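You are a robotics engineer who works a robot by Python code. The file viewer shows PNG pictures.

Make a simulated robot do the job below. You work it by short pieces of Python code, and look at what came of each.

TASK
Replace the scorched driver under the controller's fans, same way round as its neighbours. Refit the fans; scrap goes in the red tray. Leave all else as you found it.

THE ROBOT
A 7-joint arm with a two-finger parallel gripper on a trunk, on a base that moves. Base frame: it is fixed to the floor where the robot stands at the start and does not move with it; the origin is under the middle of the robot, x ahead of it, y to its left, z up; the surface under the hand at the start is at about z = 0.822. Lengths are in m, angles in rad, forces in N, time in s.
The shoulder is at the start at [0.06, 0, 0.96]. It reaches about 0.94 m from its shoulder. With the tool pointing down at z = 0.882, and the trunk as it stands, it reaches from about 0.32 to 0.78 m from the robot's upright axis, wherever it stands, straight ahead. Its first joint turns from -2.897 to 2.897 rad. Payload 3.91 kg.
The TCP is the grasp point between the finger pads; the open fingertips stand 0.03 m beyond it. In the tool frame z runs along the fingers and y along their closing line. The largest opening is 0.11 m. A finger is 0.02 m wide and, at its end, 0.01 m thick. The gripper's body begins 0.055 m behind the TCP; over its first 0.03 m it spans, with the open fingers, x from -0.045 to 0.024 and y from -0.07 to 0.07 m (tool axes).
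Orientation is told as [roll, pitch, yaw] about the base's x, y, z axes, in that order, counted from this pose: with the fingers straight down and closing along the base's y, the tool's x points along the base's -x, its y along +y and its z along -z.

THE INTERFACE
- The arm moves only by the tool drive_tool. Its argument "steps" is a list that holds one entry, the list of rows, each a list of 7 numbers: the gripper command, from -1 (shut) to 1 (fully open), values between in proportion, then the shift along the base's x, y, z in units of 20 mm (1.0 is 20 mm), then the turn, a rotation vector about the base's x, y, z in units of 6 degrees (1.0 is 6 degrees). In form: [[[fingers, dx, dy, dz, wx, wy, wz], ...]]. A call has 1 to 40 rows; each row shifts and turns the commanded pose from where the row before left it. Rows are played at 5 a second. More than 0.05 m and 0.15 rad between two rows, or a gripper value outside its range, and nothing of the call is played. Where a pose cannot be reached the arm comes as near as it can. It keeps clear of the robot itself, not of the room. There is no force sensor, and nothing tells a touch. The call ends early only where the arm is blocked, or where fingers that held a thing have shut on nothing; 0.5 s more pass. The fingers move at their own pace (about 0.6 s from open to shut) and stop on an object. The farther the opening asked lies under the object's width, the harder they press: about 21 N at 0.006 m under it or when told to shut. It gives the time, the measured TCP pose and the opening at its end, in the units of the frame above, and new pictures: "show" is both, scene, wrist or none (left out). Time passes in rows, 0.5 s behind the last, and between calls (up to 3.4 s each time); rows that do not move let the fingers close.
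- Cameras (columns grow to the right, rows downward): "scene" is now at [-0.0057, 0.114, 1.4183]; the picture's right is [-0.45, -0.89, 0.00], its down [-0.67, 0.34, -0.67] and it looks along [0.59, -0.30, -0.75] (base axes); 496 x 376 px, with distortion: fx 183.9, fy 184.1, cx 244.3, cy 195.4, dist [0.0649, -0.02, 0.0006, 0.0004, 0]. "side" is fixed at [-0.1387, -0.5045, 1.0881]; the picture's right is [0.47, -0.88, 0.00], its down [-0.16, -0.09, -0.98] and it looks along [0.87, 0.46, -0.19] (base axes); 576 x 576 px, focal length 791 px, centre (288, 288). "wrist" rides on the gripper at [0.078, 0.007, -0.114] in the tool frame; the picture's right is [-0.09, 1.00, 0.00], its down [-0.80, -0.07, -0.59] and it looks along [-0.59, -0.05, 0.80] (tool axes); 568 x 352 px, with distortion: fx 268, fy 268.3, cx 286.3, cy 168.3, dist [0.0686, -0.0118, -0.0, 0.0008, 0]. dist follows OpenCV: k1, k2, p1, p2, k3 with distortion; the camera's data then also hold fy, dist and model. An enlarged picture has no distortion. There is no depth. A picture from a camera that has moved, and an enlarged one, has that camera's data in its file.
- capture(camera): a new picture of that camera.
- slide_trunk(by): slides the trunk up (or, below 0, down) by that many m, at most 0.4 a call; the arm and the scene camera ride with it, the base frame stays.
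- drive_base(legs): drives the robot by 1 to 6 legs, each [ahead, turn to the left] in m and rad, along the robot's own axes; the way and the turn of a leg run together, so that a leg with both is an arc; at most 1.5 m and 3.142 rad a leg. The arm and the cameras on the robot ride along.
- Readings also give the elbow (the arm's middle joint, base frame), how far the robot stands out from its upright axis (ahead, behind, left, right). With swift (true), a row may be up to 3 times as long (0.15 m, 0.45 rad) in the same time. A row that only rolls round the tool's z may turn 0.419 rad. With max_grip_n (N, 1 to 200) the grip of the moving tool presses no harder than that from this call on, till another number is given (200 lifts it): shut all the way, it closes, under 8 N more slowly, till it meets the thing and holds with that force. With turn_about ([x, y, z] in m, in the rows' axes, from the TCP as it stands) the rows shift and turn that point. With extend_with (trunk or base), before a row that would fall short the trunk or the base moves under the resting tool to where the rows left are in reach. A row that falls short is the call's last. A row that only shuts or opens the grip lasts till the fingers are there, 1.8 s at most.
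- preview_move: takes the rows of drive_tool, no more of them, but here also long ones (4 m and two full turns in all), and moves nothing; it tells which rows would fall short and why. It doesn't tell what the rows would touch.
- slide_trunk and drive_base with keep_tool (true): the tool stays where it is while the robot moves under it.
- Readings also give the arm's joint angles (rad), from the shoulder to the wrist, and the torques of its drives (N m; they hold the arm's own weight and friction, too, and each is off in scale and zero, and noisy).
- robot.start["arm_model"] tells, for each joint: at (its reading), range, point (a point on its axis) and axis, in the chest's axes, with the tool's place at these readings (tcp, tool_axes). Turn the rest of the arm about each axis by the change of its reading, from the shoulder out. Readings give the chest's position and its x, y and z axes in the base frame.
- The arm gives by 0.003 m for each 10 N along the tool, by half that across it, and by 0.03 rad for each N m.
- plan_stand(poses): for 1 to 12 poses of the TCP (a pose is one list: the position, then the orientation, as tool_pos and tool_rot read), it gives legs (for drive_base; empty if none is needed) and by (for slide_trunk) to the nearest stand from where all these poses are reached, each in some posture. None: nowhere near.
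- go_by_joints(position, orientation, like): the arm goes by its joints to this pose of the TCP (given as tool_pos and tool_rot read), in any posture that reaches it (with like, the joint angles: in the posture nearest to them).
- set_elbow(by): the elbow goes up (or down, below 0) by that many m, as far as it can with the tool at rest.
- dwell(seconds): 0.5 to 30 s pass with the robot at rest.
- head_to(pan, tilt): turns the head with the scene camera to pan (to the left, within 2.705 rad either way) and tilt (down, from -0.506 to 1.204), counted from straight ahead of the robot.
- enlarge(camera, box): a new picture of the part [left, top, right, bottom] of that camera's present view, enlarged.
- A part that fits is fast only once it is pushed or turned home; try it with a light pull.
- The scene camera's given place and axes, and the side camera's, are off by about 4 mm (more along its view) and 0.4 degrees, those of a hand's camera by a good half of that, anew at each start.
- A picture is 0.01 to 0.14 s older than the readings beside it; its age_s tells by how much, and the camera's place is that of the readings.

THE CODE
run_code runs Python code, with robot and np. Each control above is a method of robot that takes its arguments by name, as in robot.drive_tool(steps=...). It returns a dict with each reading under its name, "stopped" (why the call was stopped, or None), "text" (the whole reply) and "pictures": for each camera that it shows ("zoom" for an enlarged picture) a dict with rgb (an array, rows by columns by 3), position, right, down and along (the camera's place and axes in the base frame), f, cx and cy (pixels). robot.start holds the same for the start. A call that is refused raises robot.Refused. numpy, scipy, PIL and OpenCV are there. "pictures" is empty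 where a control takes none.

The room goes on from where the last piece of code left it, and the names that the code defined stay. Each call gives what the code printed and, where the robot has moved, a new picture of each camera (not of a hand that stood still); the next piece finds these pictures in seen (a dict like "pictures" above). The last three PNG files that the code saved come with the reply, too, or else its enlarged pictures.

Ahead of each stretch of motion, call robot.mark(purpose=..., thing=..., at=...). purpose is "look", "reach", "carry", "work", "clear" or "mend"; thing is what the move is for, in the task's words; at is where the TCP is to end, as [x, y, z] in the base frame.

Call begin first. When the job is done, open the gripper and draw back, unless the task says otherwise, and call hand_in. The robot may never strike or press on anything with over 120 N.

Request:
begin()

```text
The code runs in /workdir/runs/start0.
time_s: 0.0
tool_pos: [0.3211, -0.3477, 1.0297]
tool_rot: [0.001, 0.001, 0.0]
grip_width: 0.1099
joint angles: [1.059, 0.157, 0.147, 1.798, -0.024, 1.189, -0.904]
joint torques: [0.43, -12.92, 2.65, -11.98, -0.16, -0.06, 0.07]
elbow: [0.1141, -0.0835, 1.3297]
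trunk travel left (down, up): [-0.405, 0.205]
robot x, y, heading: [0.0029, 0.0007, 0.004]
stands out: [0.375, 0.25, 0.258, 0.418]
chest position: [-0.0003, -0.0002, 0.9601]
chest axes: [[1.0, 0.0, 0.0], [0.0, 1.0, 0.0], [0.0, 0.0, 1.0]]
head pan, tilt: [-0.471, 0.843]
at 0 s; pictures: scene, wrist, side
```

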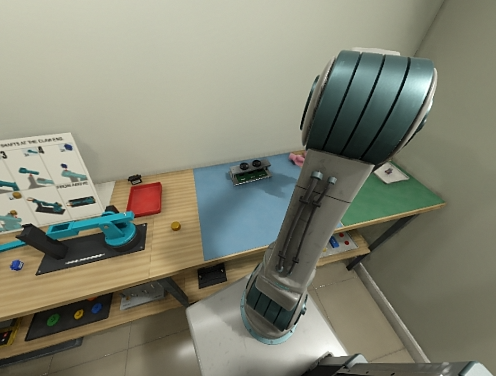

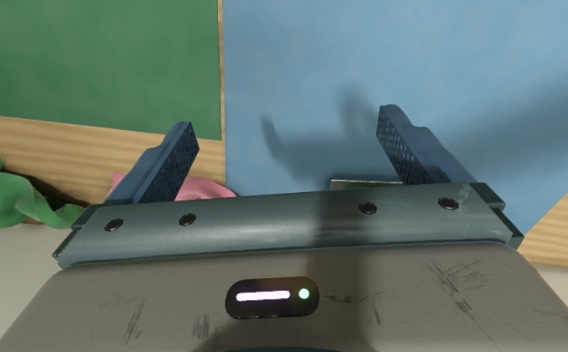

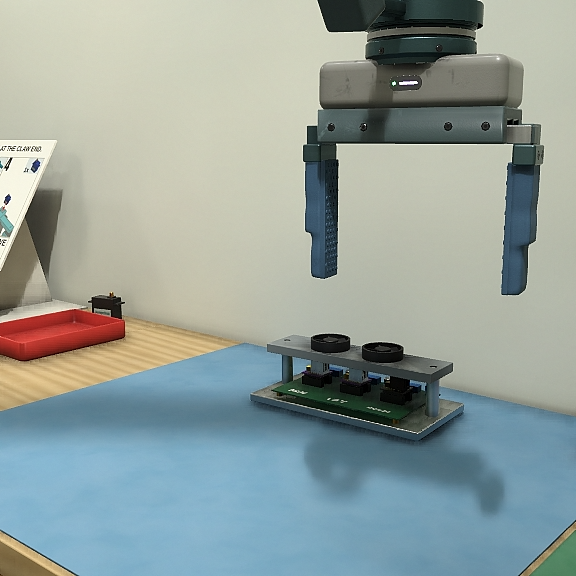

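```python
print(robot.start.keys())
print(robot.start['text'])
print(robot.start['arm_model'])
from PIL import Image
def sv(p,name):
    Image.fromarray(np.asarray(p['rgb']).astype(np.uint8)).save(name)
r=robot.enlarge(camera='side',box=[240,300,480,460]); z1=r['pictures']['zoom']; sv(z1,'a.png'); print({k:v for k,v in z1.items() if k!='rgb'}, z1['rgb'].shape)
r=robot.enlarge(camera='scene',box=[210,140,310,210]); z2=r['pictures']['zoom']; sv(z2,'b.png')
r=robot.enlarge(camera='scene',box=[100,140,350,300]); z3=r['pictures']['zoom']; sv(z3,'c.png')
```

```text
dict_keys(['stopped', 'text', 'time_s', 'tool_pos', 'tool_rot', 'grip_width', 'joint angles', 'joint torques', 'elbow', 'trunk travel left (down, up)', 'robot x, y, heading', 'stands out', 'chest position', 'chest axes', 'head pan, tilt', 'pictures', 'arm_model'])
time_s: 0.0
tool_pos: [0.3211, -0.3477, 1.0297]
tool_rot: [0.001, 0.001, 0.0]
grip_width: 0.1099
joint angles: [1.059, 0.157, 0.147, 1.798, -0.024, 1.189, -0.904]
joint torques: [0.43, -12.92, 2.65, -11.98, -0.16, -0.06, 0.07]
elbow: [0.1141, -0.0835, 1.3297]
trunk travel left (down, up): [-0.405, 0.205]
robot x, y, heading: [0.0029, 0.0007, 0.004]
stands out: [0.375, 0.25, 0.258, 0.418]
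chest position: [-0.0003, -0.0002, 0.9601]
chest axes: [[1.0, 0.0, 0.0], [0.0, 1.0, 0.0], [0.0, 0.0, 1.0]]
head pan, tilt: [-0.471, 0.843]
{'at': [1.05889, 0.15638, 0.14713, 1.79786, -0.02443, 1.18892, -0.90443], 'range': [[-2.86234, 2.86234], [-1.46608, 2.05949], [-2.56563, 2.56563], [0.03491, 2.56563], [-2.86234, 2.86234], [-2.00713, 2.00713], [-3.00197, 3.00197]], 'point': [[0.06, 0.0, -0.1599], [0.06, 0.0, 0.0001], [0.0687, -0.0154, 0.1127], [0.1119, -0.081, 0.3696], [0.1841, -0.1744, 0.363], [0.3207, -0.348, 0.2743], [0.3207, -0.348, 0.2043]], 'axis': [[0.0, 0.0, -1.0], [0.8718, 0.4898, 0.0], [0.0763, -0.1358, 0.9878], [0.7914, 0.6108, 0.0228], [0.5737, -0.7294, -0.3725], [0.786, 0.6182, 0.0002], [0.0002, 0.0, -1.0]], 'slides': [False, False, False, False, False, False, False], 'tcp': [0.3207, -0.348, 0.0693], 'tool_axes': [[-1.0, 0.0, -0.0002], [0.0, 1.0, 0.0], [0.0002, 0.0, -1.0]]}
{'position': array([-0.1387, -0.5045,  1.0881]), 'right': array([ 0.4694, -0.883 ,  0.    ]), 'down': array([-0.1635, -0.0869, -0.9827]), 'along': array([ 0.8677,  0.4612, -0.1852]), 'f': 1899.1, 'cx': 115.2, 'cy': 67.2, 'age_s': 0.045} (576, 576, 3)
at 0 s; pictures: a.png, b.png, c.png
```

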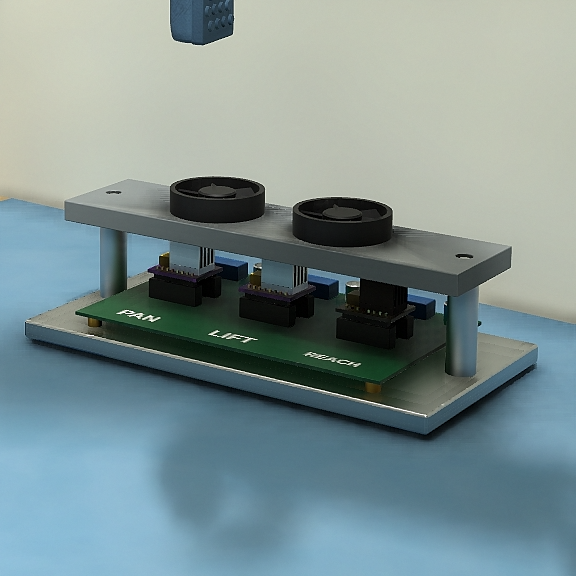

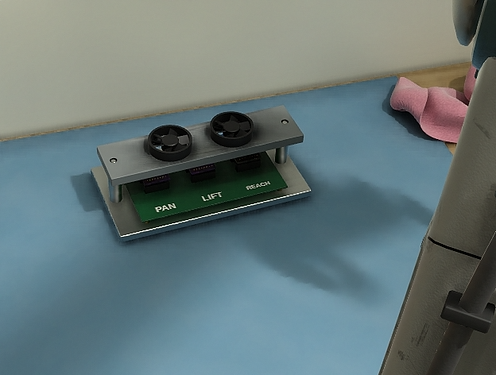

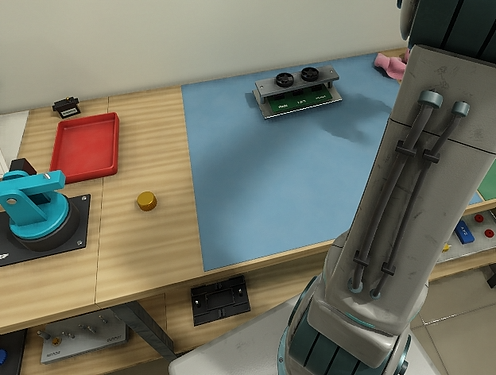

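```python
r=robot.enlarge(camera='scene',box=[350,140,450,215]); sv(r['pictures']['zoom'],'a.png')
r=robot.enlarge(camera='scene',box=[300,200,400,275]); sv(r['pictures']['zoom'],'b.png')
r=robot.enlarge(camera='side',box=[290,340,430,430]); sv(r['pictures']['zoom'],'c.png')
```

```text
at 0 s; pictures: a.png, b.png, c.png
```

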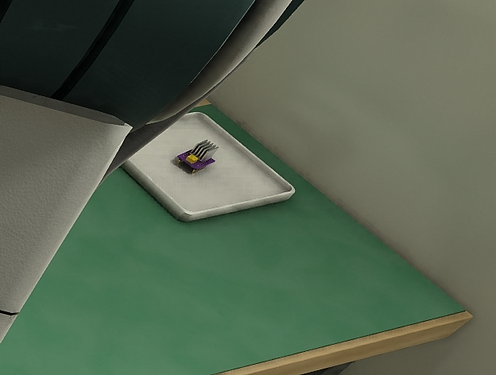

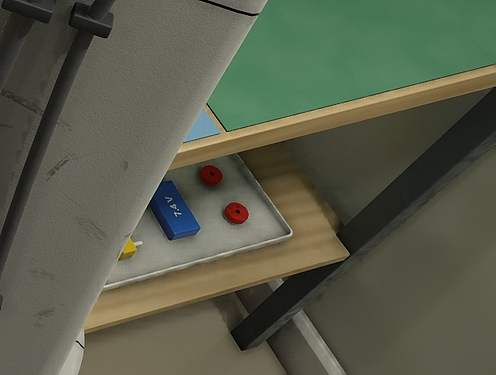

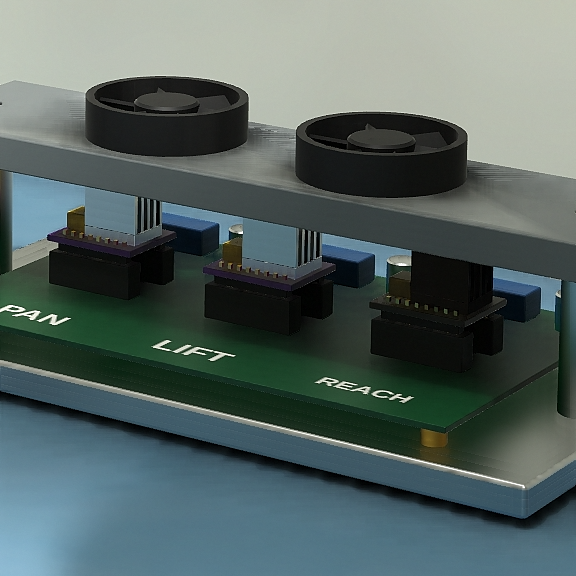

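```python
r=robot.enlarge(camera='scene',box=[0,120,170,290]); sv(r['pictures']['zoom'],'a.png')
r=robot.enlarge(camera='scene',box=[0,250,240,376]); sv(r['pictures']['zoom'],'b.png')
r=robot.enlarge(camera='scene',box=[110,160,210,240]); sv(r['pictures']['zoom'],'c.png')
```

```text
at 0 s; pictures: a.png, b.png, c.png
```

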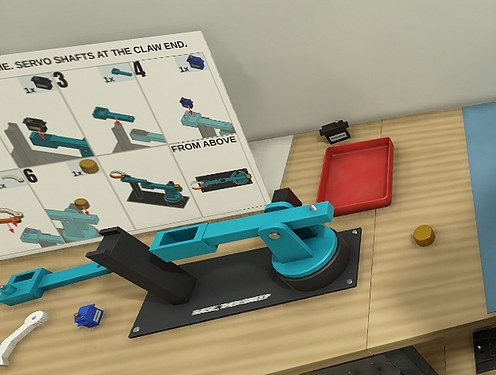

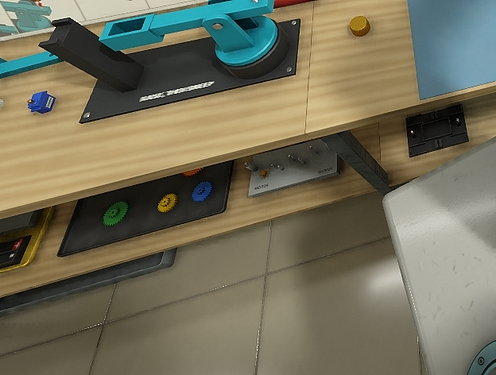

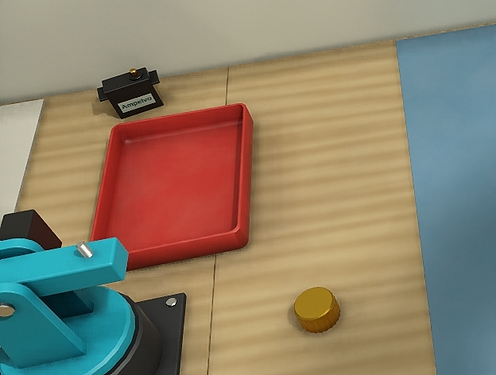

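```python
import cv2, pickle
def ray(p,u,v):
    if 'dist' in p and p.get('dist') is not None:
        K=np.array([[p['f'],0,p['cx']],[0,p.get('fy',p['f']),p['cy']],[0,0,1]])
        x,y=cv2.undistortPoints(np.array([[[u,v]]],float),K,np.array(p['dist'],float))[0,0]
    else:
        x=(u-p['cx'])/p['f']; y=(v-p['cy'])/p['f']
    d=np.array(p['along'])+x*np.array(p['right'])+y*np.array(p['down'])
    return np.array(p['position'],float), d/np.linalg.norm(d)
def onz(p,u,v,z):
    o,d=ray(p,u,v); return o+d*(z-o[2])/d[2]
def proj(p,X):
    X=np.atleast_2d(np.array(X,float))-np.array(p['position'])
    c=np.stack([X@np.array(p['right']),X@np.array(p['down']),X@np.array(p['along'])],1)
    if 'dist' in p and p.get('dist') is not None:
        K=np.array([[p['f'],0,p['cx']],[0,p.get('fy',p['f']),p['cy']],[0,0,1]])
        return cv2.projectPoints(c,np.zeros(3),np.zeros(3),K,np.array(p['dist'],float))[0][:,0]
    return np.stack([p['cx']+p['f']*c[:,0]/c[:,2],p['cy']+p['f']*c[:,1]/c[:,2]],1)
def tri(obs):
    A=np.zeros((3,3));b=np.zeros(3);R=[]
    for p,u,v in obs:
        o,d=ray(p,u,v);M=np.eye(3)-np.outer(d,d);A+=M;b+=M@o;R.append((o,M))
    X=np.linalg.solve(A,b)
    return X,[float(np.linalg.norm(M@(X-o))) for o,M in R]
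def zoom(cam,box,name=None,s=2):
    p=robot.enlarge(camera=cam,box=[float(b) for b in box])['pictures']['zoom']
    if name: big(p,name,s)
    return p
def big(p,name,s=2):
    im=Image.fromarray(np.asarray(p['rgb']).astype(np.uint8)); im=im.resize((int(im.width*s),int(im.height*s)),Image.BICUBIC); im.save(name)
S1=zoom('scene',[208,142,292,205],'a.png')
D1=zoom('side',[245,270,470,495],'b.png')
S2=zoom('scene',[350,140,432,202],'c.png')
for p in (S1,D1,S2): print({k:v for k,v in p.items() if k!='rgb'}, p['rgb'].shape)
print({k:v for k,v in robot.start['pictures']['wrist'].items() if k!='rgb'})
```

```text
{'position': array([-0.0057,  0.114 ,  1.4183]), 'right': array([-0.4538, -0.8911,  0.    ]), 'down': array([-0.6655,  0.3389, -0.665 ]), 'along': array([ 0.5926, -0.3017, -0.7469]), 'f': 1090.1, 'cx': 214.4, 'cy': 316.3, 'age_s': 0.029} (375, 496, 3)
{'position': array([-0.1387, -0.5045,  1.0881]), 'right': array([ 0.4694, -0.883 ,  0.    ]), 'down': array([-0.1635, -0.0869, -0.9827]), 'along': array([ 0.8677,  0.4612, -0.1852]), 'f': 2025.7, 'cx': 110.1, 'cy': 46.1, 'age_s': 0.045} (576, 576, 3)
{'position': array([-0.0057,  0.114 ,  1.4183]), 'right': array([-0.4538, -0.8911,  0.    ]), 'down': array([-0.6655,  0.3389, -0.665 ]), 'along': array([ 0.5926, -0.3017, -0.7469]), 'f': 1139.6, 'cx': -628.8, 'cy': 335.4, 'age_s': 0.029} (375, 496, 3)
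{'position': array([ 0.2439, -0.3419,  1.1441]), 'right': array([0.0879, 0.9961, 0.    ]), 'down': array([ 0.801 , -0.0707,  0.5944]), 'along': array([ 0.5921, -0.0522, -0.8041]), 'f': 268.0, 'cx': 286.3, 'cy': 168.3, 'fy': 268.3, 'dist': array([ 0.0686, -0.0118, -0.    ,  0.0008,  0.    ]), 'model': 'radial', 'age_s': 0.029}
at 0 s; pictures: a.png, b.png, c.png
```

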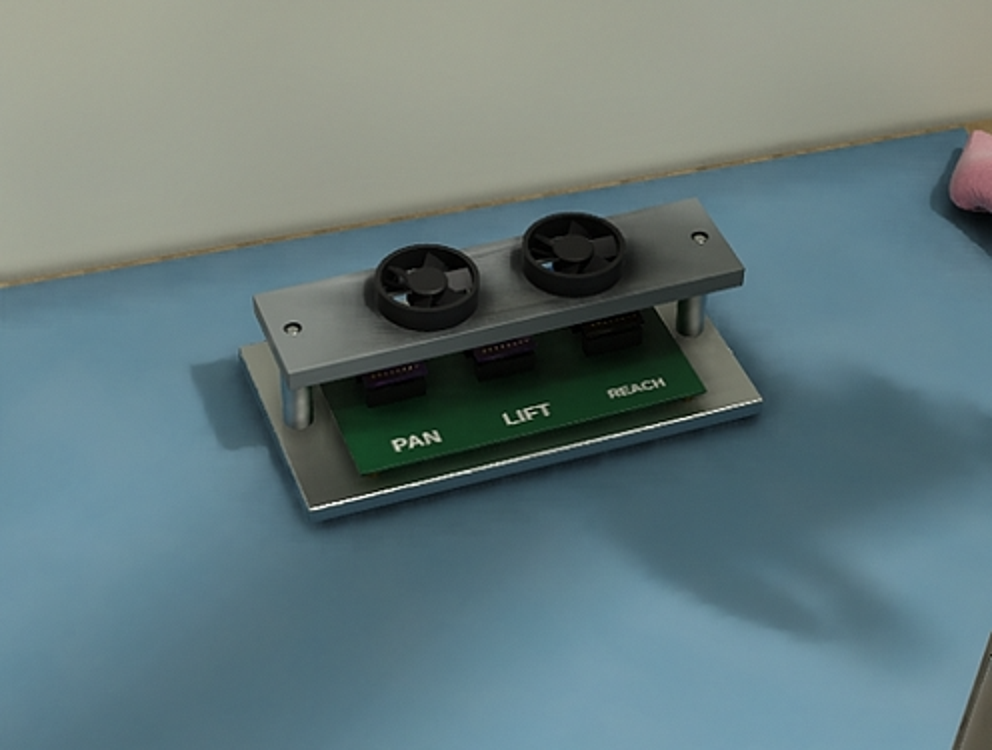

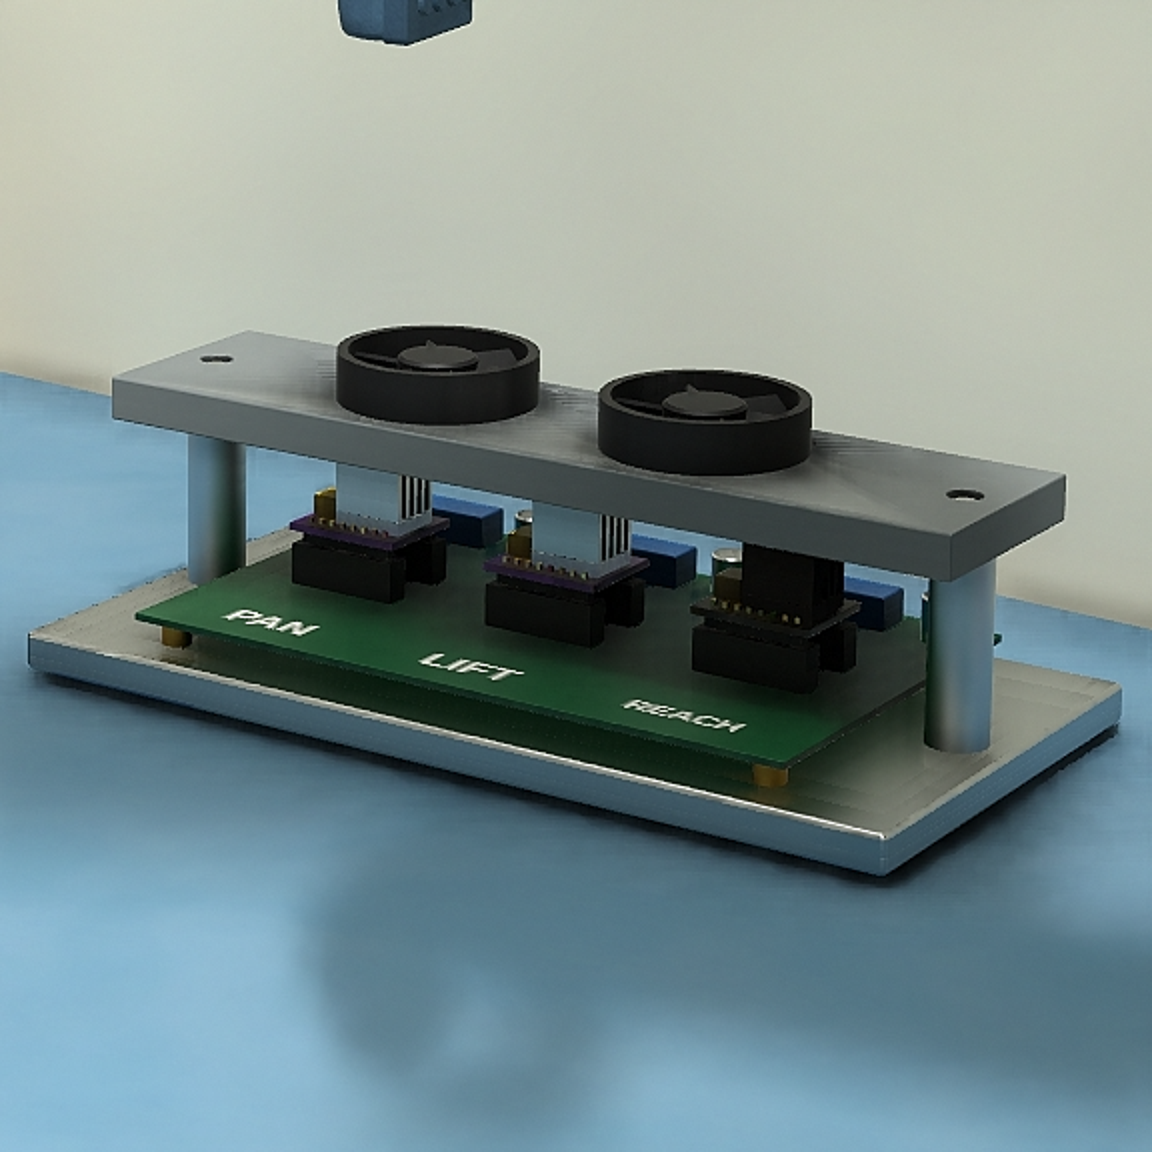

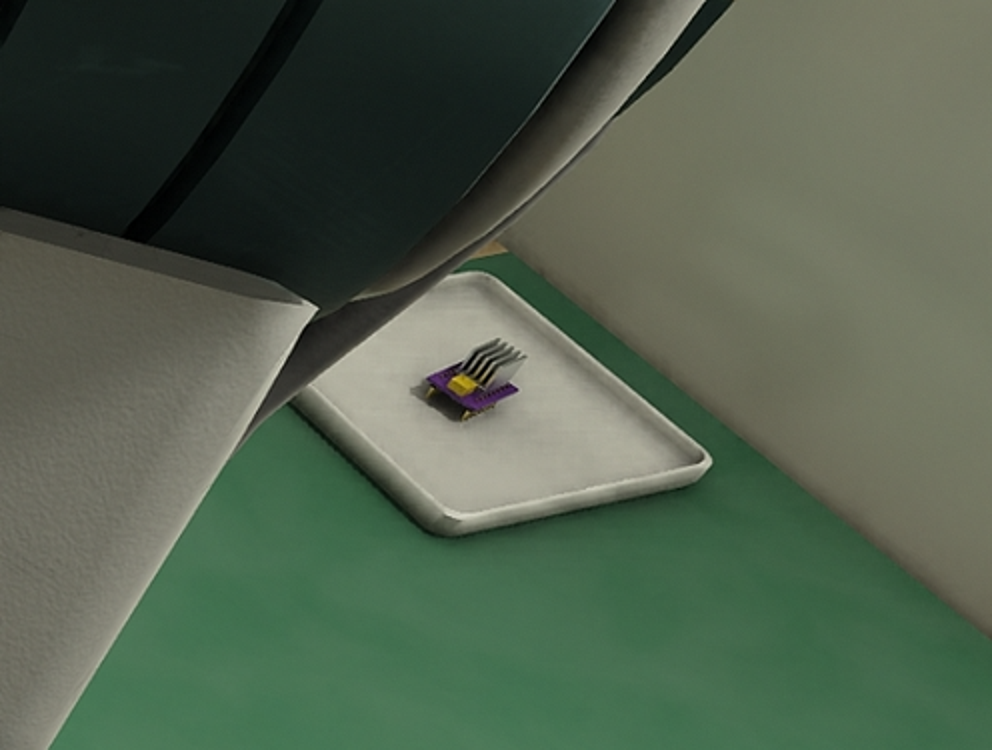

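```python
def h(u,v,s=2): return ((u+0.5)/s-0.5,(v+0.5)/s-0.5)
pairs={'pBL':((254,297),(247,331)),'pFL':((290,375),(112,378)),'pFR':((745,268),(947,536)),'pBR':((697,198),(1066,474)),
'hL':((292.5,328),(217,358)),'hR':((700,237.5),(965,494)),'bFL':((310,511),(29,637)),'bFR':((761,400),(884,838)),
'pcbFL':((360,473),(135,615)),'pcbFR':((706,392),(790,763)),'fanL':((427,279),(438,356)),'fanR':((574,247),(704,402))}
P={}
for k,(a,b) in pairs.items():
    X,e=tri([(S1,*h(*a)),(D1,*h(*b))]);P[k]=X;print(k,X.round(4),np.round(e,4))
for a,b in [('hL','hR'),('pFL','pFR'),('pBL','pFL'),('pBR','pFR'),('bFL','bFR'),('fanL','fanR')]:
    d=P[a]-P[b];print(a,b,np.linalg.norm(d).round(4),np.degrees(np.arctan2(d[1],d[0])).round(2))
print('spare',onz(S2,*h(473,385),0.835))
for uv in [(450,517),(711,460),(483,272)]: print(onz(S2,*h(*uv),0.832))
for uv in [(427,378),(474,408),(519,388)]: print('pcb',onz(S2,*h(*uv),0.835))
sc=robot.start['pictures']['scene']
for n,uv in dict(r1=(132,185),r2=(161,181),r3=(161,212),r4=(126,218),matFL=(204,261),matBL=(195,169),matFR=(342,226),gFR=(444,203),knob=(176,226),cloth=(296,158)).items(): print(n,onz(sc,*uv,0.825).round(3))
```

```text
pBL [ 0.601  -0.1194  0.8814] [0.0023 0.0023]
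pFL [ 0.5542 -0.1131  0.8812] [0.0024 0.0024]
pFR [ 0.5314 -0.2956  0.8805] [0.0027 0.0027]
pBR [ 0.5782 -0.303   0.8805] [0.0021 0.0021]
hL [ 0.5775 -0.1247  0.8815] [0.0024 0.0024]
hR [ 0.556  -0.2906  0.8806] [0.002 0.002]
bFL [ 0.5304 -0.1079  0.8332] [0.0031 0.0031]
bFR [ 0.5071 -0.2939  0.8322] [0.0027 0.0027]
pcbFL [ 0.5335 -0.1304  0.8404] [0.0032 0.0032]
pcbFR [ 0.5155 -0.273   0.8391] [0.0021 0.0021]
fanL [ 0.5709 -0.1779  0.89  ] [0.0025 0.0025]
fanR [ 0.5629 -0.2371  0.8898] [0.0024 0.0024]
hL hR 0.1673 82.6
pFL pFR 0.184 82.86
pBL pFL 0.0471 -7.65
pBR pFR 0.0474 -8.86
bFL bFR 0.1875 82.86
fanL fanR 0.0598 82.25
spare [ 0.28598653 -0.78349442  0.835     ]
[ 0.24302871 -0.71470297  0.832     ]
[ 0.21884285 -0.82937538  0.832     ]
[ 0.33165538 -0.85455411  0.832     ]
pcb [ 0.29676838 -0.77132144  0.835     ]
pcb [ 0.27704601 -0.7718695   0.835     ]
pcb [ 0.27679017 -0.79771313  0.835     ]
r1 [0.747 0.292 0.825]
r2 [0.717 0.175 0.825]
r3 [0.536 0.208 0.825]
r4 [0.567 0.329 0.825]
matFL [0.27  0.121 0.825]
matBL [0.73  0.012 0.825]
matFR [ 0.166 -0.379  0.825]
gFR [ 0.068 -0.817  0.825]
knob [0.445 0.171 0.825]
cloth [ 0.575 -0.485  0.825]
at 0 s; pictures: none, as the robot has not moved
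```

```python
from scipy.spatial.transform import Rotation as Rot
yaw=np.radians(-97.3)
poses=dict(fan=[0.567,-0.208,0.90,0,0,yaw],drv=[0.56,-0.25,0.885,0,0,yaw],spare=[0.286,-0.786,0.865,0,0,-np.pi/2],spare_up=[0.286,-0.786,0.95,0,0,-np.pi/2],tray=[0.61,0.24,0.87,0,0,np.radians(-80)],park=[0.42,-0.13,0.85,0,0,yaw])
for ks in (['fan','drv','park'],['tray'],['spare','spare_up'],['spare','spare_up','drv','fan','park'],list(poses)):
    try:
        r=robot.plan_stand(poses=[poses[k] for k in ks]);print(ks,r['text'])
    except Exception as e: print(ks,e)
def prev(seq):
    r0=robot.capture(camera='side')
    p=np.array(cur_p);R=cur_R
    rows=[]
    for q in seq:
        R2=Rot.from_euler('xyz',q[3:]);rows.append([1,*((np.array(q[:3])-p)/0.02),*((R2*R.inv()).as_rotvec()/np.radians(6))]);p=np.array(q[:3]);R=R2
    return robot.preview_move(steps=[[[float(x) for x in r] for r in rows]])
cur_p=np.array(robot.start['tool_pos']);cur_R=Rot.from_euler('xyz',robot.start['tool_rot'])
for k in ['fan','spare']:
    print(k,prev([poses[k]])['text'])
print(prev([poses['fan'],poses['tray']])['text'])
zoom('scene',[150,220,400,376],'a.png')
```

```text
['fan', 'drv', 'park'] legs: []
by: 0.0
['tray'] legs: [[0.0, -1.571], [-0.075, 0.0], [0.0, 1.571]]
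by: 0.0
['spare', 'spare_up'] legs: [[0.0, -1.25], [0.2372, 0.0], [0.0, 1.25]]
by: 0.2
['spare', 'spare_up', 'drv', 'fan', 'park'] legs: [[0.0, -1.25], [0.2372, 0.0], [0.0, 1.25]]
by: 0.2
['fan', 'drv', 'spare', 'spare_up', 'tray', 'park'] legs: [[0.0, -1.25], [0.2372, 0.0], [0.0, 1.25]]
by: 0.2
fan every row is in reach
spare would fall short: row 1 (row 1: the arm is stretched; short by 0.113 m and 0.367 rad; no clear posture reaches the last pose from here; with extend_with the robot looks for a place from which the rows are in reach)
every row is in reach
at 0 s; pictures: scene, wrist, side, a.png
```

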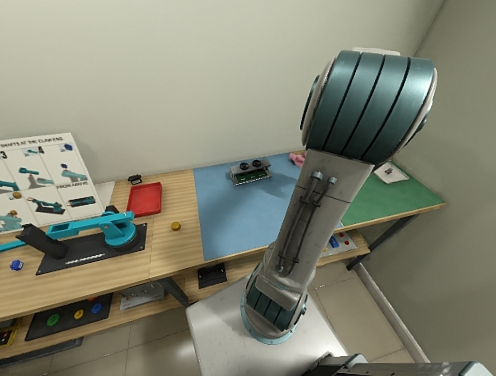

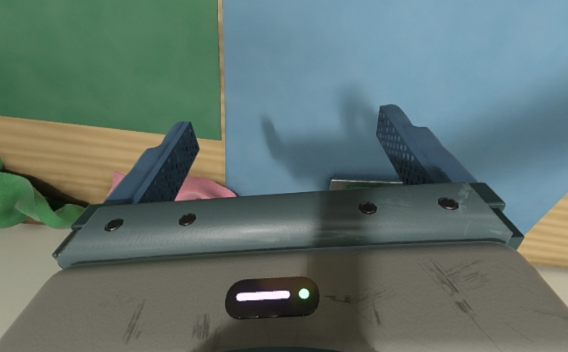

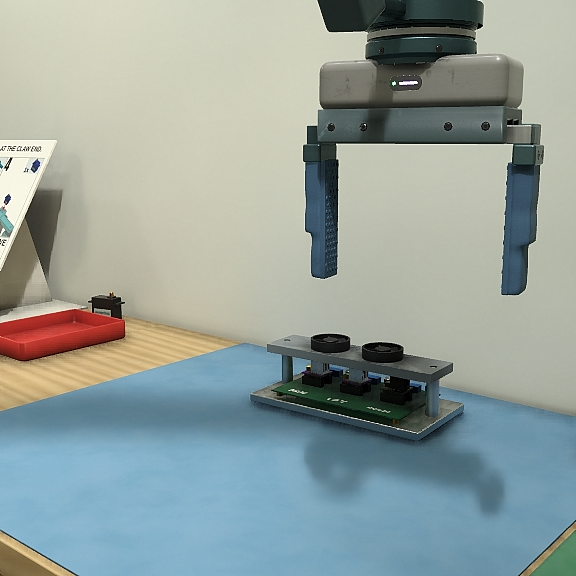

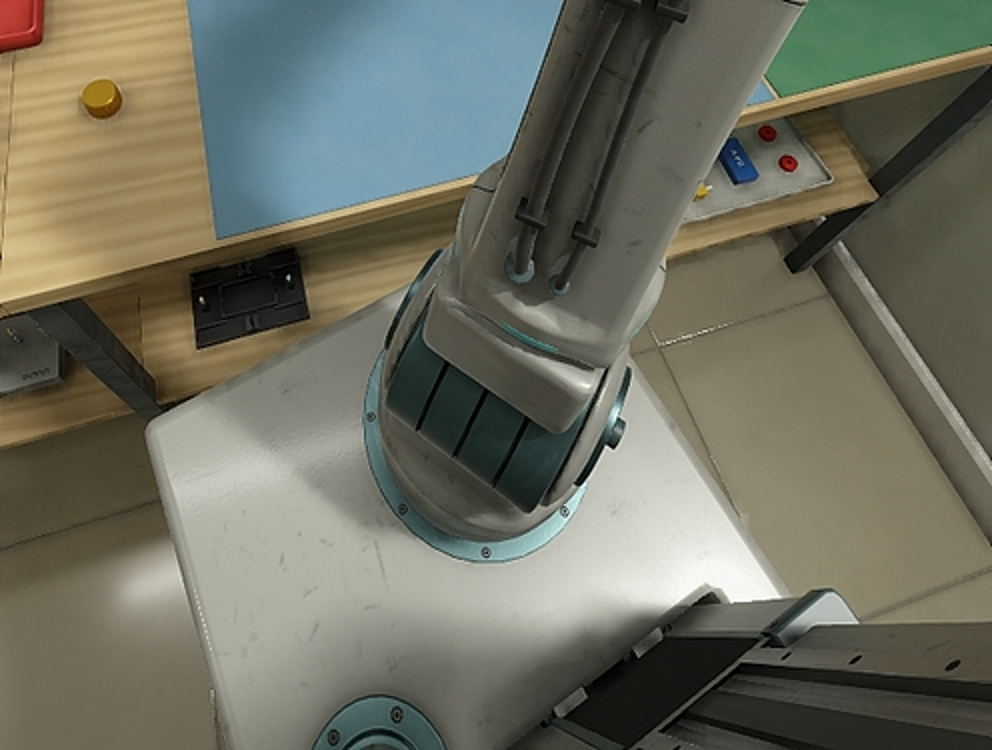

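```python
S3=zoom('scene',[150,220,400,376])
for n,uv,z in [('platFL',(148,425),0.80),('platF',(395,293),0.80),('platR1',(635,365),0.80),('platR2',(785,595),0.80),('platL',(215,745),0.80),('ring',(486,560),0.80),('ringL',(366,420),0.80),
 ('edge1',(0,305),0.822),('edge2',(470,180),0.822),('edge3',(990,45),0.822),('legR',(797,272),0),('skirt1',(822,280),0),('skirt2',(990,540),0),('shelf corner',(876,200),0.3),('shelf corner',(876,200),0.4),('shelfL',(0,447),0.3)]:
    print(n,onz(S3,*h(*uv),z).round(3))
for n,uv in [('tR1',(505,250)),('tR2',(990,640))]: print(n,onz(S2,*h(*uv),0.822).round(3))
print(onz(S1,*h(0,285),0.822),onz(S1,*h(960,125),0.822))
zoom('scene',[300,60,496,376],'a.png')
zoom('side',[280,0,576,300],'b.png')
```

```text
platFL [0.174 0.209 0.8  ]
platF [0.175 0.008 0.8  ]
platR1 [ 0.046 -0.129  0.8  ]
platR2 [-0.103 -0.126  0.8  ]
platL [-0.002  0.218  0.8  ]
ring [-0.001  0.034  0.8  ]
ringL [0.106 0.068 0.8  ]
edge1 [0.298 0.285 0.822]
edge2 [ 0.223 -0.09   0.822]
edge3 [ 0.113 -0.62   0.822]
legR [ 0.101 -0.818  0.   ]
skirt1 [ 0.07  -0.848  0.   ]
skirt2 [-0.322 -0.764  0.   ]
shelf corner [ 0.103 -0.82   0.3  ]
shelf corner [ 0.094 -0.736  0.4  ]
shelfL [0.381 0.461 0.3  ]
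tR1 [ 0.343 -0.893  0.822]
tR2 [ 0.119 -0.844  0.822]
[ 0.72786443 -0.05384115  0.822     ] [ 0.63624787 -0.48801268  0.822     ]
at 0 s; pictures: a.png, b.png
```

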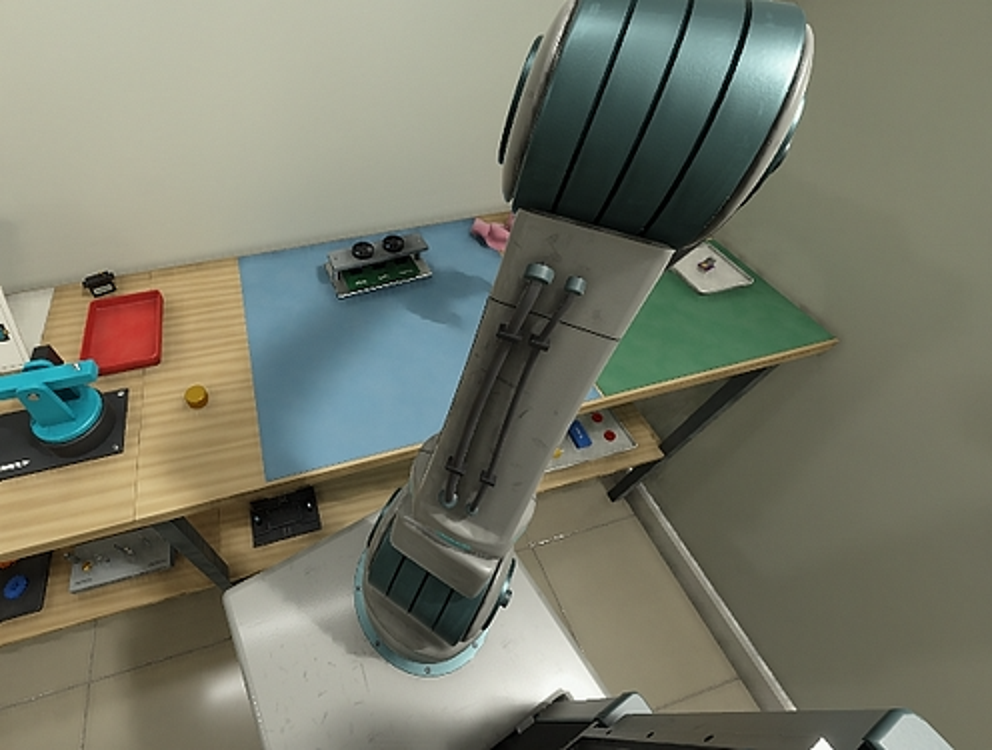

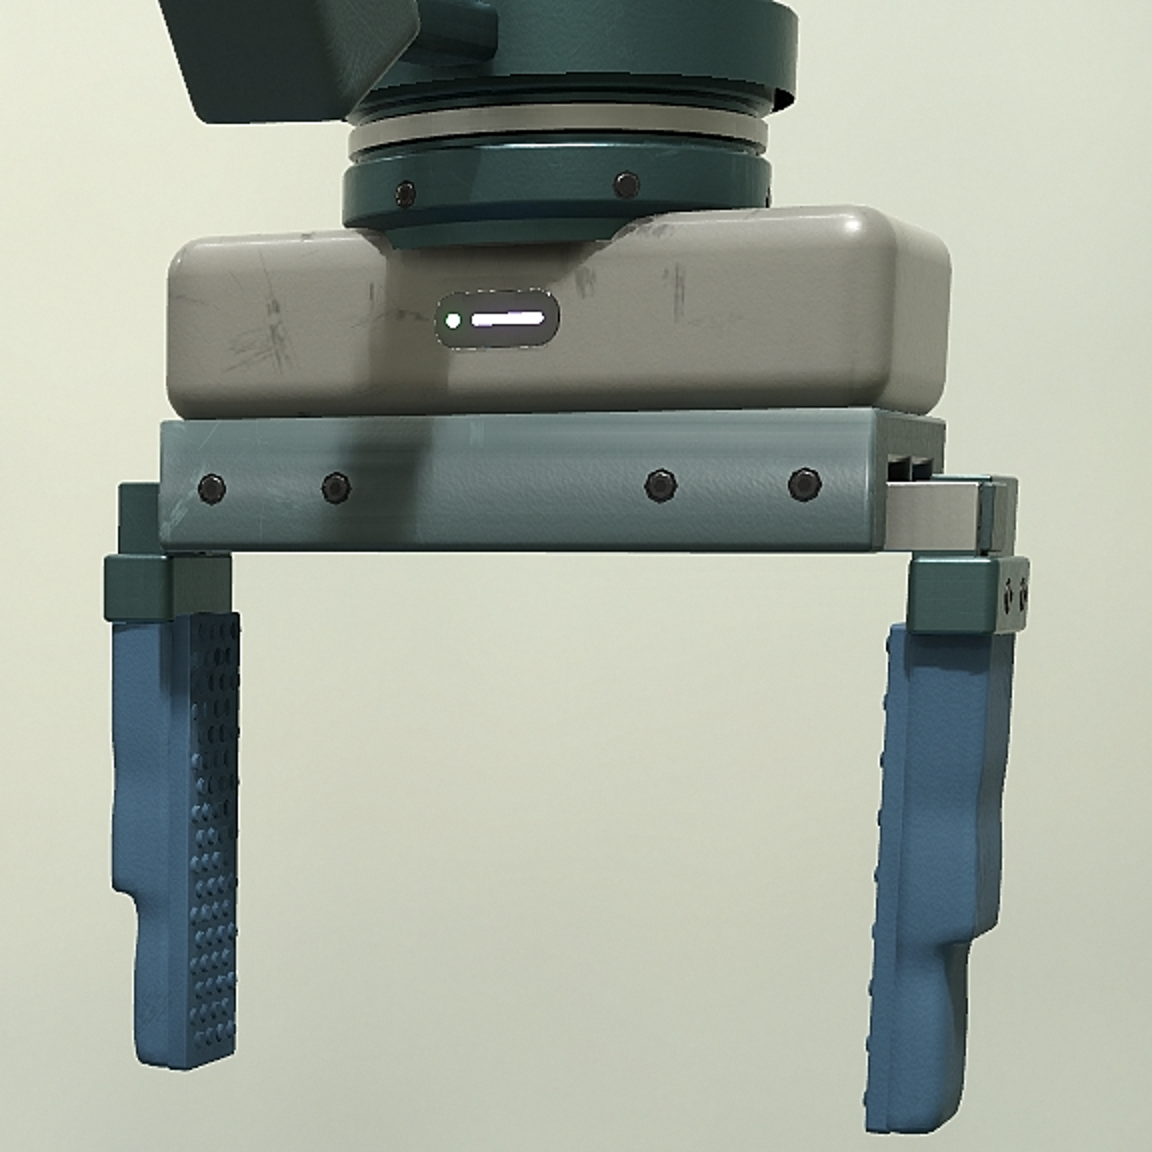

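```python
robot.mark(purpose='look',thing='floor behind the robot',at=[0.321,-0.348,1.03])
r=robot.head_to(pan=-2.5,tilt=0.9);print(r['text'])
p=r['pictures']['scene']
im=np.array(p['rgb']).astype(np.uint8).copy(); im=cv2.resize(im,None,fx=2,fy=2,interpolation=cv2.INTER_CUBIC)
for a in np.linspace(0,2*np.pi,40):
    X=np.array([-0.15+0.45*np.cos(a),-0.05+0.45*np.sin(a),0]); uv=proj(p,X)[0]*2
    cv2.circle(im,(int(uv[0]),int(uv[1])),3,(255,0,0),-1)
Image.fromarray(im).save('a.png')
```

```text
time_s: 2.4
tool_pos: [0.3211, -0.3477, 1.0296]
tool_rot: [0.001, 0.001, 0.0]
grip_width: 0.1099
joint angles: [1.059, 0.157, 0.147, 1.798, -0.024, 1.189, -0.904]
joint torques: [0.39, -12.9, 2.64, -12.02, -0.15, -0.07, 0.07]
elbow: [0.1141, -0.0835, 1.3297]
trunk travel left (down, up): [-0.405, 0.205]
robot x, y, heading: [0.0029, 0.0007, 0.004]
stands out: [0.375, 0.25, 0.258, 0.418]
chest position: [-0.0003, -0.0002, 0.9601]
chest axes: [[1.0, 0.0, 0.0], [0.0, 1.0, 0.0], [0.0, 0.0, 1.0]]
head pan, tilt: [-2.498, 0.901]
at 2 s; pictures: scene, wrist, side, a.png
```

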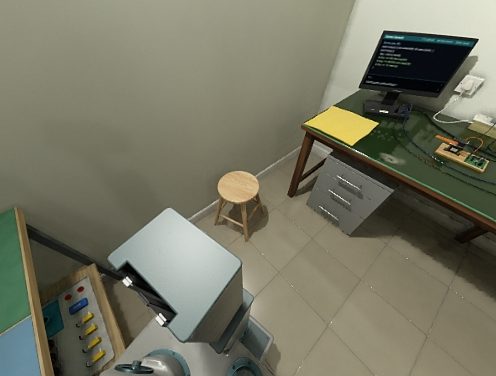

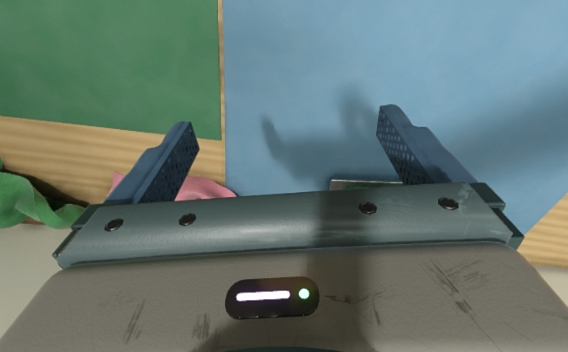

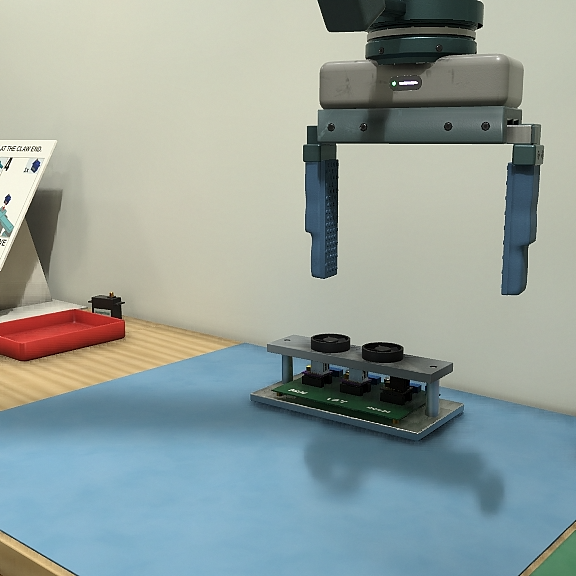

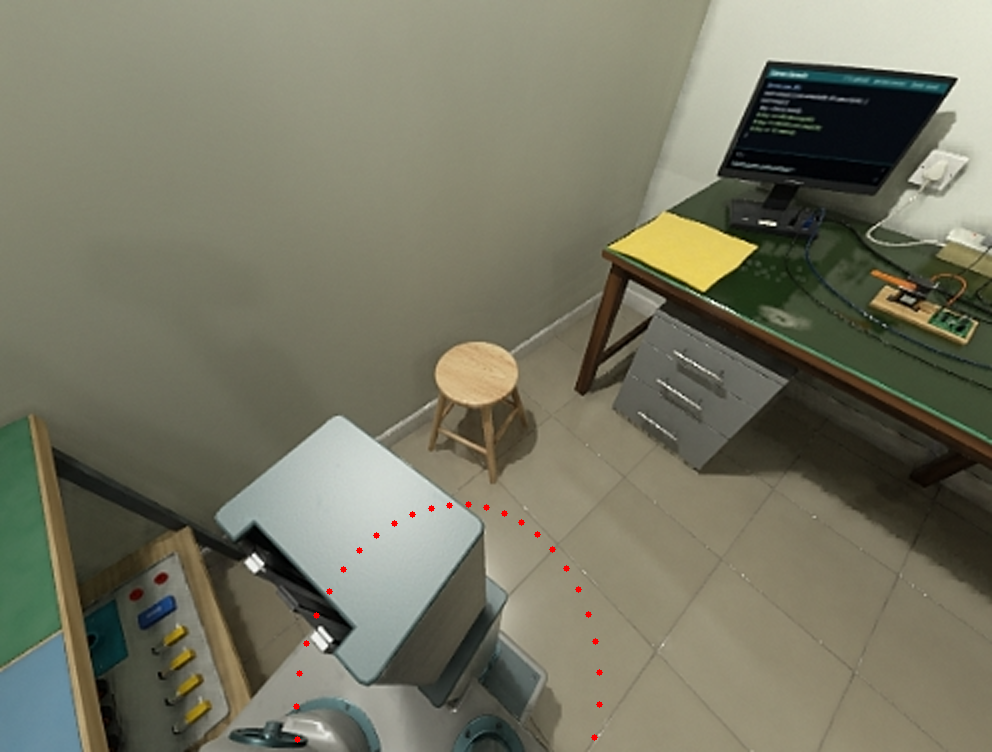

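```python
print(onz(p,*h(492,482),0),onz(p,*h(433,450),0))
B=zoom('scene',[180,270,320,376],'a.png')
def sim(legs,n=20):
    x=y=t=0;out=[]
    for d,a in legs:
        for i in range(n):
            x+=d/n*np.cos(t+a/n/2);y+=d/n*np.sin(t+a/n/2);t+=a/n;out.append((x,y,t))
    return np.array(out)
nn=np.array([0.979,-0.205]);lat=np.array([-0.205,-0.979])
def chk(legs):
    o=sim(legs)
    def mx(pts): return max(((o[:,0]+np.cos(o[:,2])*a-np.sin(o[:,2])*b)*nn[0]+(o[:,1]+np.sin(o[:,2])*a+np.cos(o[:,2])*b)*nn[1]).max() for a,b in pts)
    e=o[-1];sh=e[:2]+0.06*np.array([np.cos(e[2]),np.sin(e[2])])
    print(legs,'end',e.round(3),'n',(e[:2]@nn).round(3),'lat',(e[:2]@lat).round(3),'plat',round(mx([(0.175,0.215),(0.175,-0.128)]),3),'box',round(mx([(0.25,0.25),(0.25,-0.25)]),3),'minx',o[:,0].min().round(3),
     'spare',np.linalg.norm(sh-[0.286,-0.786]).round(3),'tray',np.linalg.norm(sh-[0.60,0.235]).round(3))
chk([[-0.17,0.6],[0,-1.6],[0.165,0.7]])
chk([[-0.15,0.7],[0,-1.8],[0.145,0.8]])
chk([[0,1.1],[-0.15,0],[0,-1.4],[0.03,0]])
chk([[0,1.36],[-0.15,0],[0,-1.6]])
chk([[-0.21,1.15],[0,-1.5],[0.13,0.1]])
chk([[-0.18,1.0],[0,-1.7],[0.13,0.45]])
```

```text
[-0.66332258 -0.27530809  0.        ] [-0.62831575 -0.56850468  0.        ]
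[[-0.17, 0.6], [0, -1.6], [0.165, 0.7]] end [-0.031 -0.147 -0.3  ] n -0.0 lat 0.151 plat 0.194 box 0.293 minx -0.16 spare 0.673 tray 0.7
[[-0.15, 0.7], [0, -1.8], [0.145, 0.8]] end [-0.03  -0.141 -0.3  ] n -0.0 lat 0.145 plat 0.195 box 0.295 minx -0.138 spare 0.678 tray 0.695
[[0, 1.1], [-0.15, 0], [0, -1.4], [0.03, 0]] end [-0.039 -0.143 -0.3  ] n -0.009 lat 0.148 plat 0.217 box 0.354 minx -0.068 spare 0.681 tray 0.704
[[0, 1.36], [-0.15, 0], [0, -1.6]] end [-0.031 -0.147 -0.24 ] n -0.001 lat 0.15 plat 0.217 box 0.353 minx -0.031 spare 0.677 tray 0.697
[[-0.21, 1.15], [0, -1.5], [0.13, 0.1]] end [-0.043 -0.146 -0.25 ] n -0.012 lat 0.152 plat 0.192 box 0.296 minx -0.167 spare 0.681 tray 0.706
[[-0.18, 1.0], [0, -1.7], [0.13, 0.45]] end [-0.037 -0.142 -0.25 ] n -0.007 lat 0.146 plat 0.193 box 0.297 minx -0.151 spare 0.683 tray 0.699
at 2 s; pictures: a.png
```

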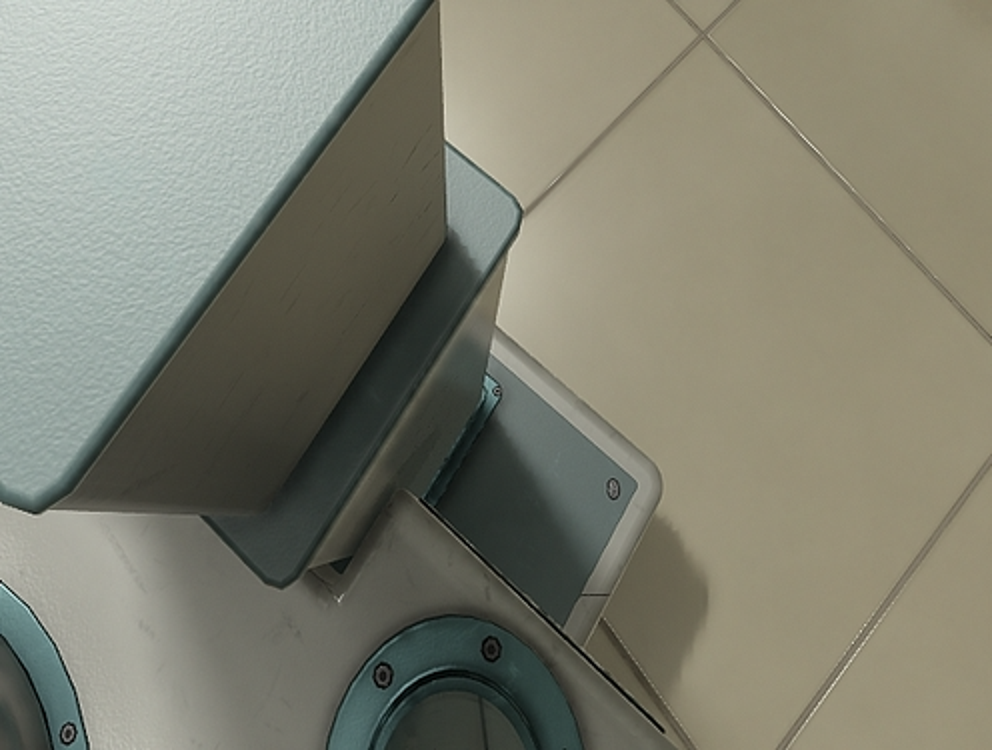

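```python
print(onz(B,*h(665,475),0.25))
legs=[[-0.18,0.8],[0,-1.65],[0.145,0.6]]
chk(legs)
robot.mark(purpose='reach',thing="controller's fans",at=[0.321,-0.348,1.03])
robot.head_to(pan=-0.15,tilt=0.82)
r=robot.drive_base(legs=legs,keep_tool=True);print(r['stopped']);print(r['text']);last=r
```

```text
[-0.25428119  0.20007011  0.25      ]
[[-0.18, 0.8], [0, -1.65], [0.145, 0.6]] end [-0.04  -0.143 -0.25 ] n -0.01 lat 0.148 plat 0.192 box 0.295 minx -0.161 spare 0.683 tray 0.702
None
time_s: 30.4
tool_pos: [0.315, -0.3516, 1.03]
tool_rot: [0.002, -0.002, -0.008]
grip_width: 0.1099
joint angles: [0.531, -0.04, 0.23, 2.028, 0.012, 1.152, -0.571]
joint torques: [0.41, -8.72, 2.38, -11.63, -0.14, -0.09, 0.05]
elbow: [0.0359, -0.1704, 1.3425]
trunk travel left (down, up): [-0.405, 0.205]
robot x, y, heading: [-0.0505, -0.1441, -0.271]
stands out: [0.453, 0.255, 0.258, 0.258]
chest position: [-0.0448, -0.1456, 0.9597]
chest axes: [[0.9631, -0.2691, 0.0], [0.2691, 0.9631, 0.0], [0.0, 0.0, 1.0]]
head pan, tilt: [-0.15, 0.82]
at 30 s; pictures: scene, wrist, side
```

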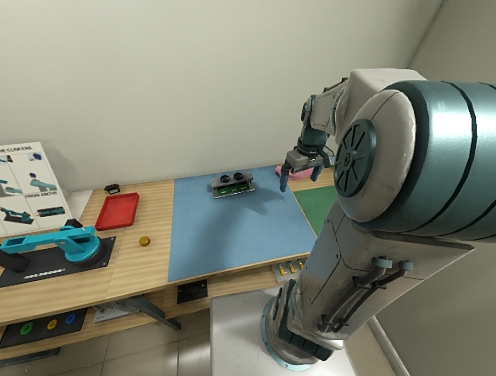

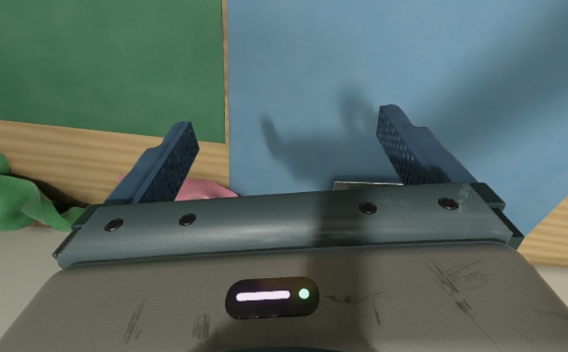

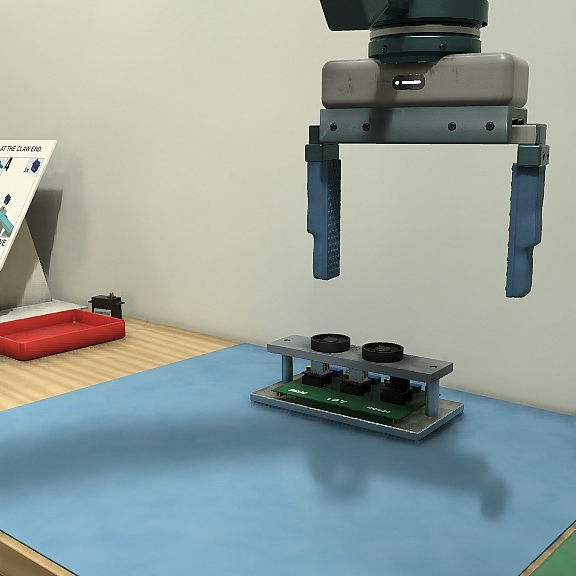

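```python
S4=zoom('scene',[190,152,274,215],'a.png')
def Rz(y): return Rot.from_euler('xyz',[0,0,y])
def gcmd(w): return float(np.clip(w/0.11*2-1,-1,1))
st=dict(p=np.array(last['tool_pos']),R=Rot.from_euler('xyz',last['tool_rot']),g=1.0)
LOG=[]
def rounded(pts,rad):
    pts=[np.array(q,float) for q in pts];out=[pts[0]]
    for i in range(1,len(pts)-1):
        a,b,c=pts[i-1],pts[i],pts[i+1]
        la=np.linalg.norm(b-a);lc=np.linalg.norm(c-b)
        ra=min(rad,la*(0.5));rc=min(rad,lc*(0.5))
        A=b+(a-b)/la*ra;C=b+(c-b)/lc*rc
        for t in np.linspace(0,1,20): out.append((1-t)**2*A+2*t*(1-t)*b+t*t*C)
    out.append(pts[-1]);return np.array(out)
def mkrows(pts,R1=None,g=None,v=0.035,w=0.11,rad=0.08,rspan=(0,1),gspan=(0,1),nmin=1):
    path=rounded([st['p']]+list(pts),rad)
    s=np.r_[0,np.cumsum(np.linalg.norm(np.diff(path,axis=0),axis=1))];L=s[-1]
    R1=st['R'] if R1 is None else R1
    rv=(R1*st['R'].inv()).as_rotvec();g=st['g'] if g is None else g
    n=max(nmin,int(np.ceil(1.3*max(L/v,np.linalg.norm(rv)/(rspan[1]-rspan[0])/w))))
    t=(np.arange(n)+0.5)/n;vel=np.clip(np.minimum(t,1-t)/0.22,0,1);f=np.r_[0,np.cumsum(vel)/vel.sum()]
    Q=np.stack([np.interp(f*L,s,path[:,k]) for k in range(3)],1)
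    fr=np.clip((f-rspan[0])/(rspan[1]-rspan[0]),0,1);fg=np.clip((f-gspan[0])/(gspan[1]-gspan[0]),0,1)
    rows=[[float(st['g']+(g-st['g'])*fg[i+1]),*map(float,(Q[i+1]-Q[i])/0.02),*map(float,rv*(fr[i+1]-fr[i])/np.radians(6))] for i in range(n)]
    return rows,path[-1],R1,g
def rep(r):
    print('stopped',r['stopped'],'| t',r['time_s'],'pos',r['tool_pos'],'rot',r['tool_rot'],'w',r['grip_width'],'| cmd',st['p'].round(4),st['R'].as_euler('xyz').round(3));print('  q',r['joint angles'],'tau',r['joint torques'],'chest',r['chest position'])
def go(pts,R1=None,g=None,dry=False,extra={},**k):
    global last
    rows,p1,R1,g=mkrows(pts,R1,g,**k)
    pv=robot.preview_move(steps=[rows])['text']
    if dry or 'every row is in reach' not in pv:
        print(len(rows),'rows; preview:',pv);return None
    r=robot.drive_tool(steps=[rows],**extra);last=r;LOG.append(r)
    st.update(p=p1,R=R1,g=g)
    if r['stopped']: st.update(p=np.array(r['tool_pos']),R=Rot.from_euler('xyz',r['tool_rot']));print(r['text'])
    rep(r);return r
def grip(g,n=1,**extra):
    global last
    r=robot.drive_tool(steps=[[[g,0,0,0,0,0,0]]*n],**extra);st['g']=g;last=r;LOG.append(r);rep(r);return r
cur_p=st['p'];cur_R=st['R']
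print(prev([poses['fan'],[0.60,0.235,0.875,0,0,np.radians(-80)],[0.45,-0.3,0.97,0,0,yaw],poses['spare_up'],poses['spare']])['text'])
robot.mark(purpose='reach',thing="controller's fans",at=[0.567,-0.208,0.897])
go([[0.567,-0.208,0.955]],Rz(yaw),gcmd(0.075))
W1=robot.capture(camera='wrist')['pictures']['wrist'];big(W1,'b.png')
```

```text
every row is in reach
stopped None | t 34.8 pos [0.5667, -0.2099, 0.9544] rot [-0.004, -0.004, -1.696] w 0.0772 | cmd [ 0.567 -0.208  0.955] [ 0.     0.    -1.698]
  q [-0.063, 0.531, 0.182, 1.475, -0.103, 1.15, 1.684] tau [0.21, -20.71, 3.19, -11.76, -0.13, -0.14, 0.08] chest [-0.0447, -0.1455, 0.9597]
at 35 s; pictures: scene, wrist, side, a.png, b.png
```

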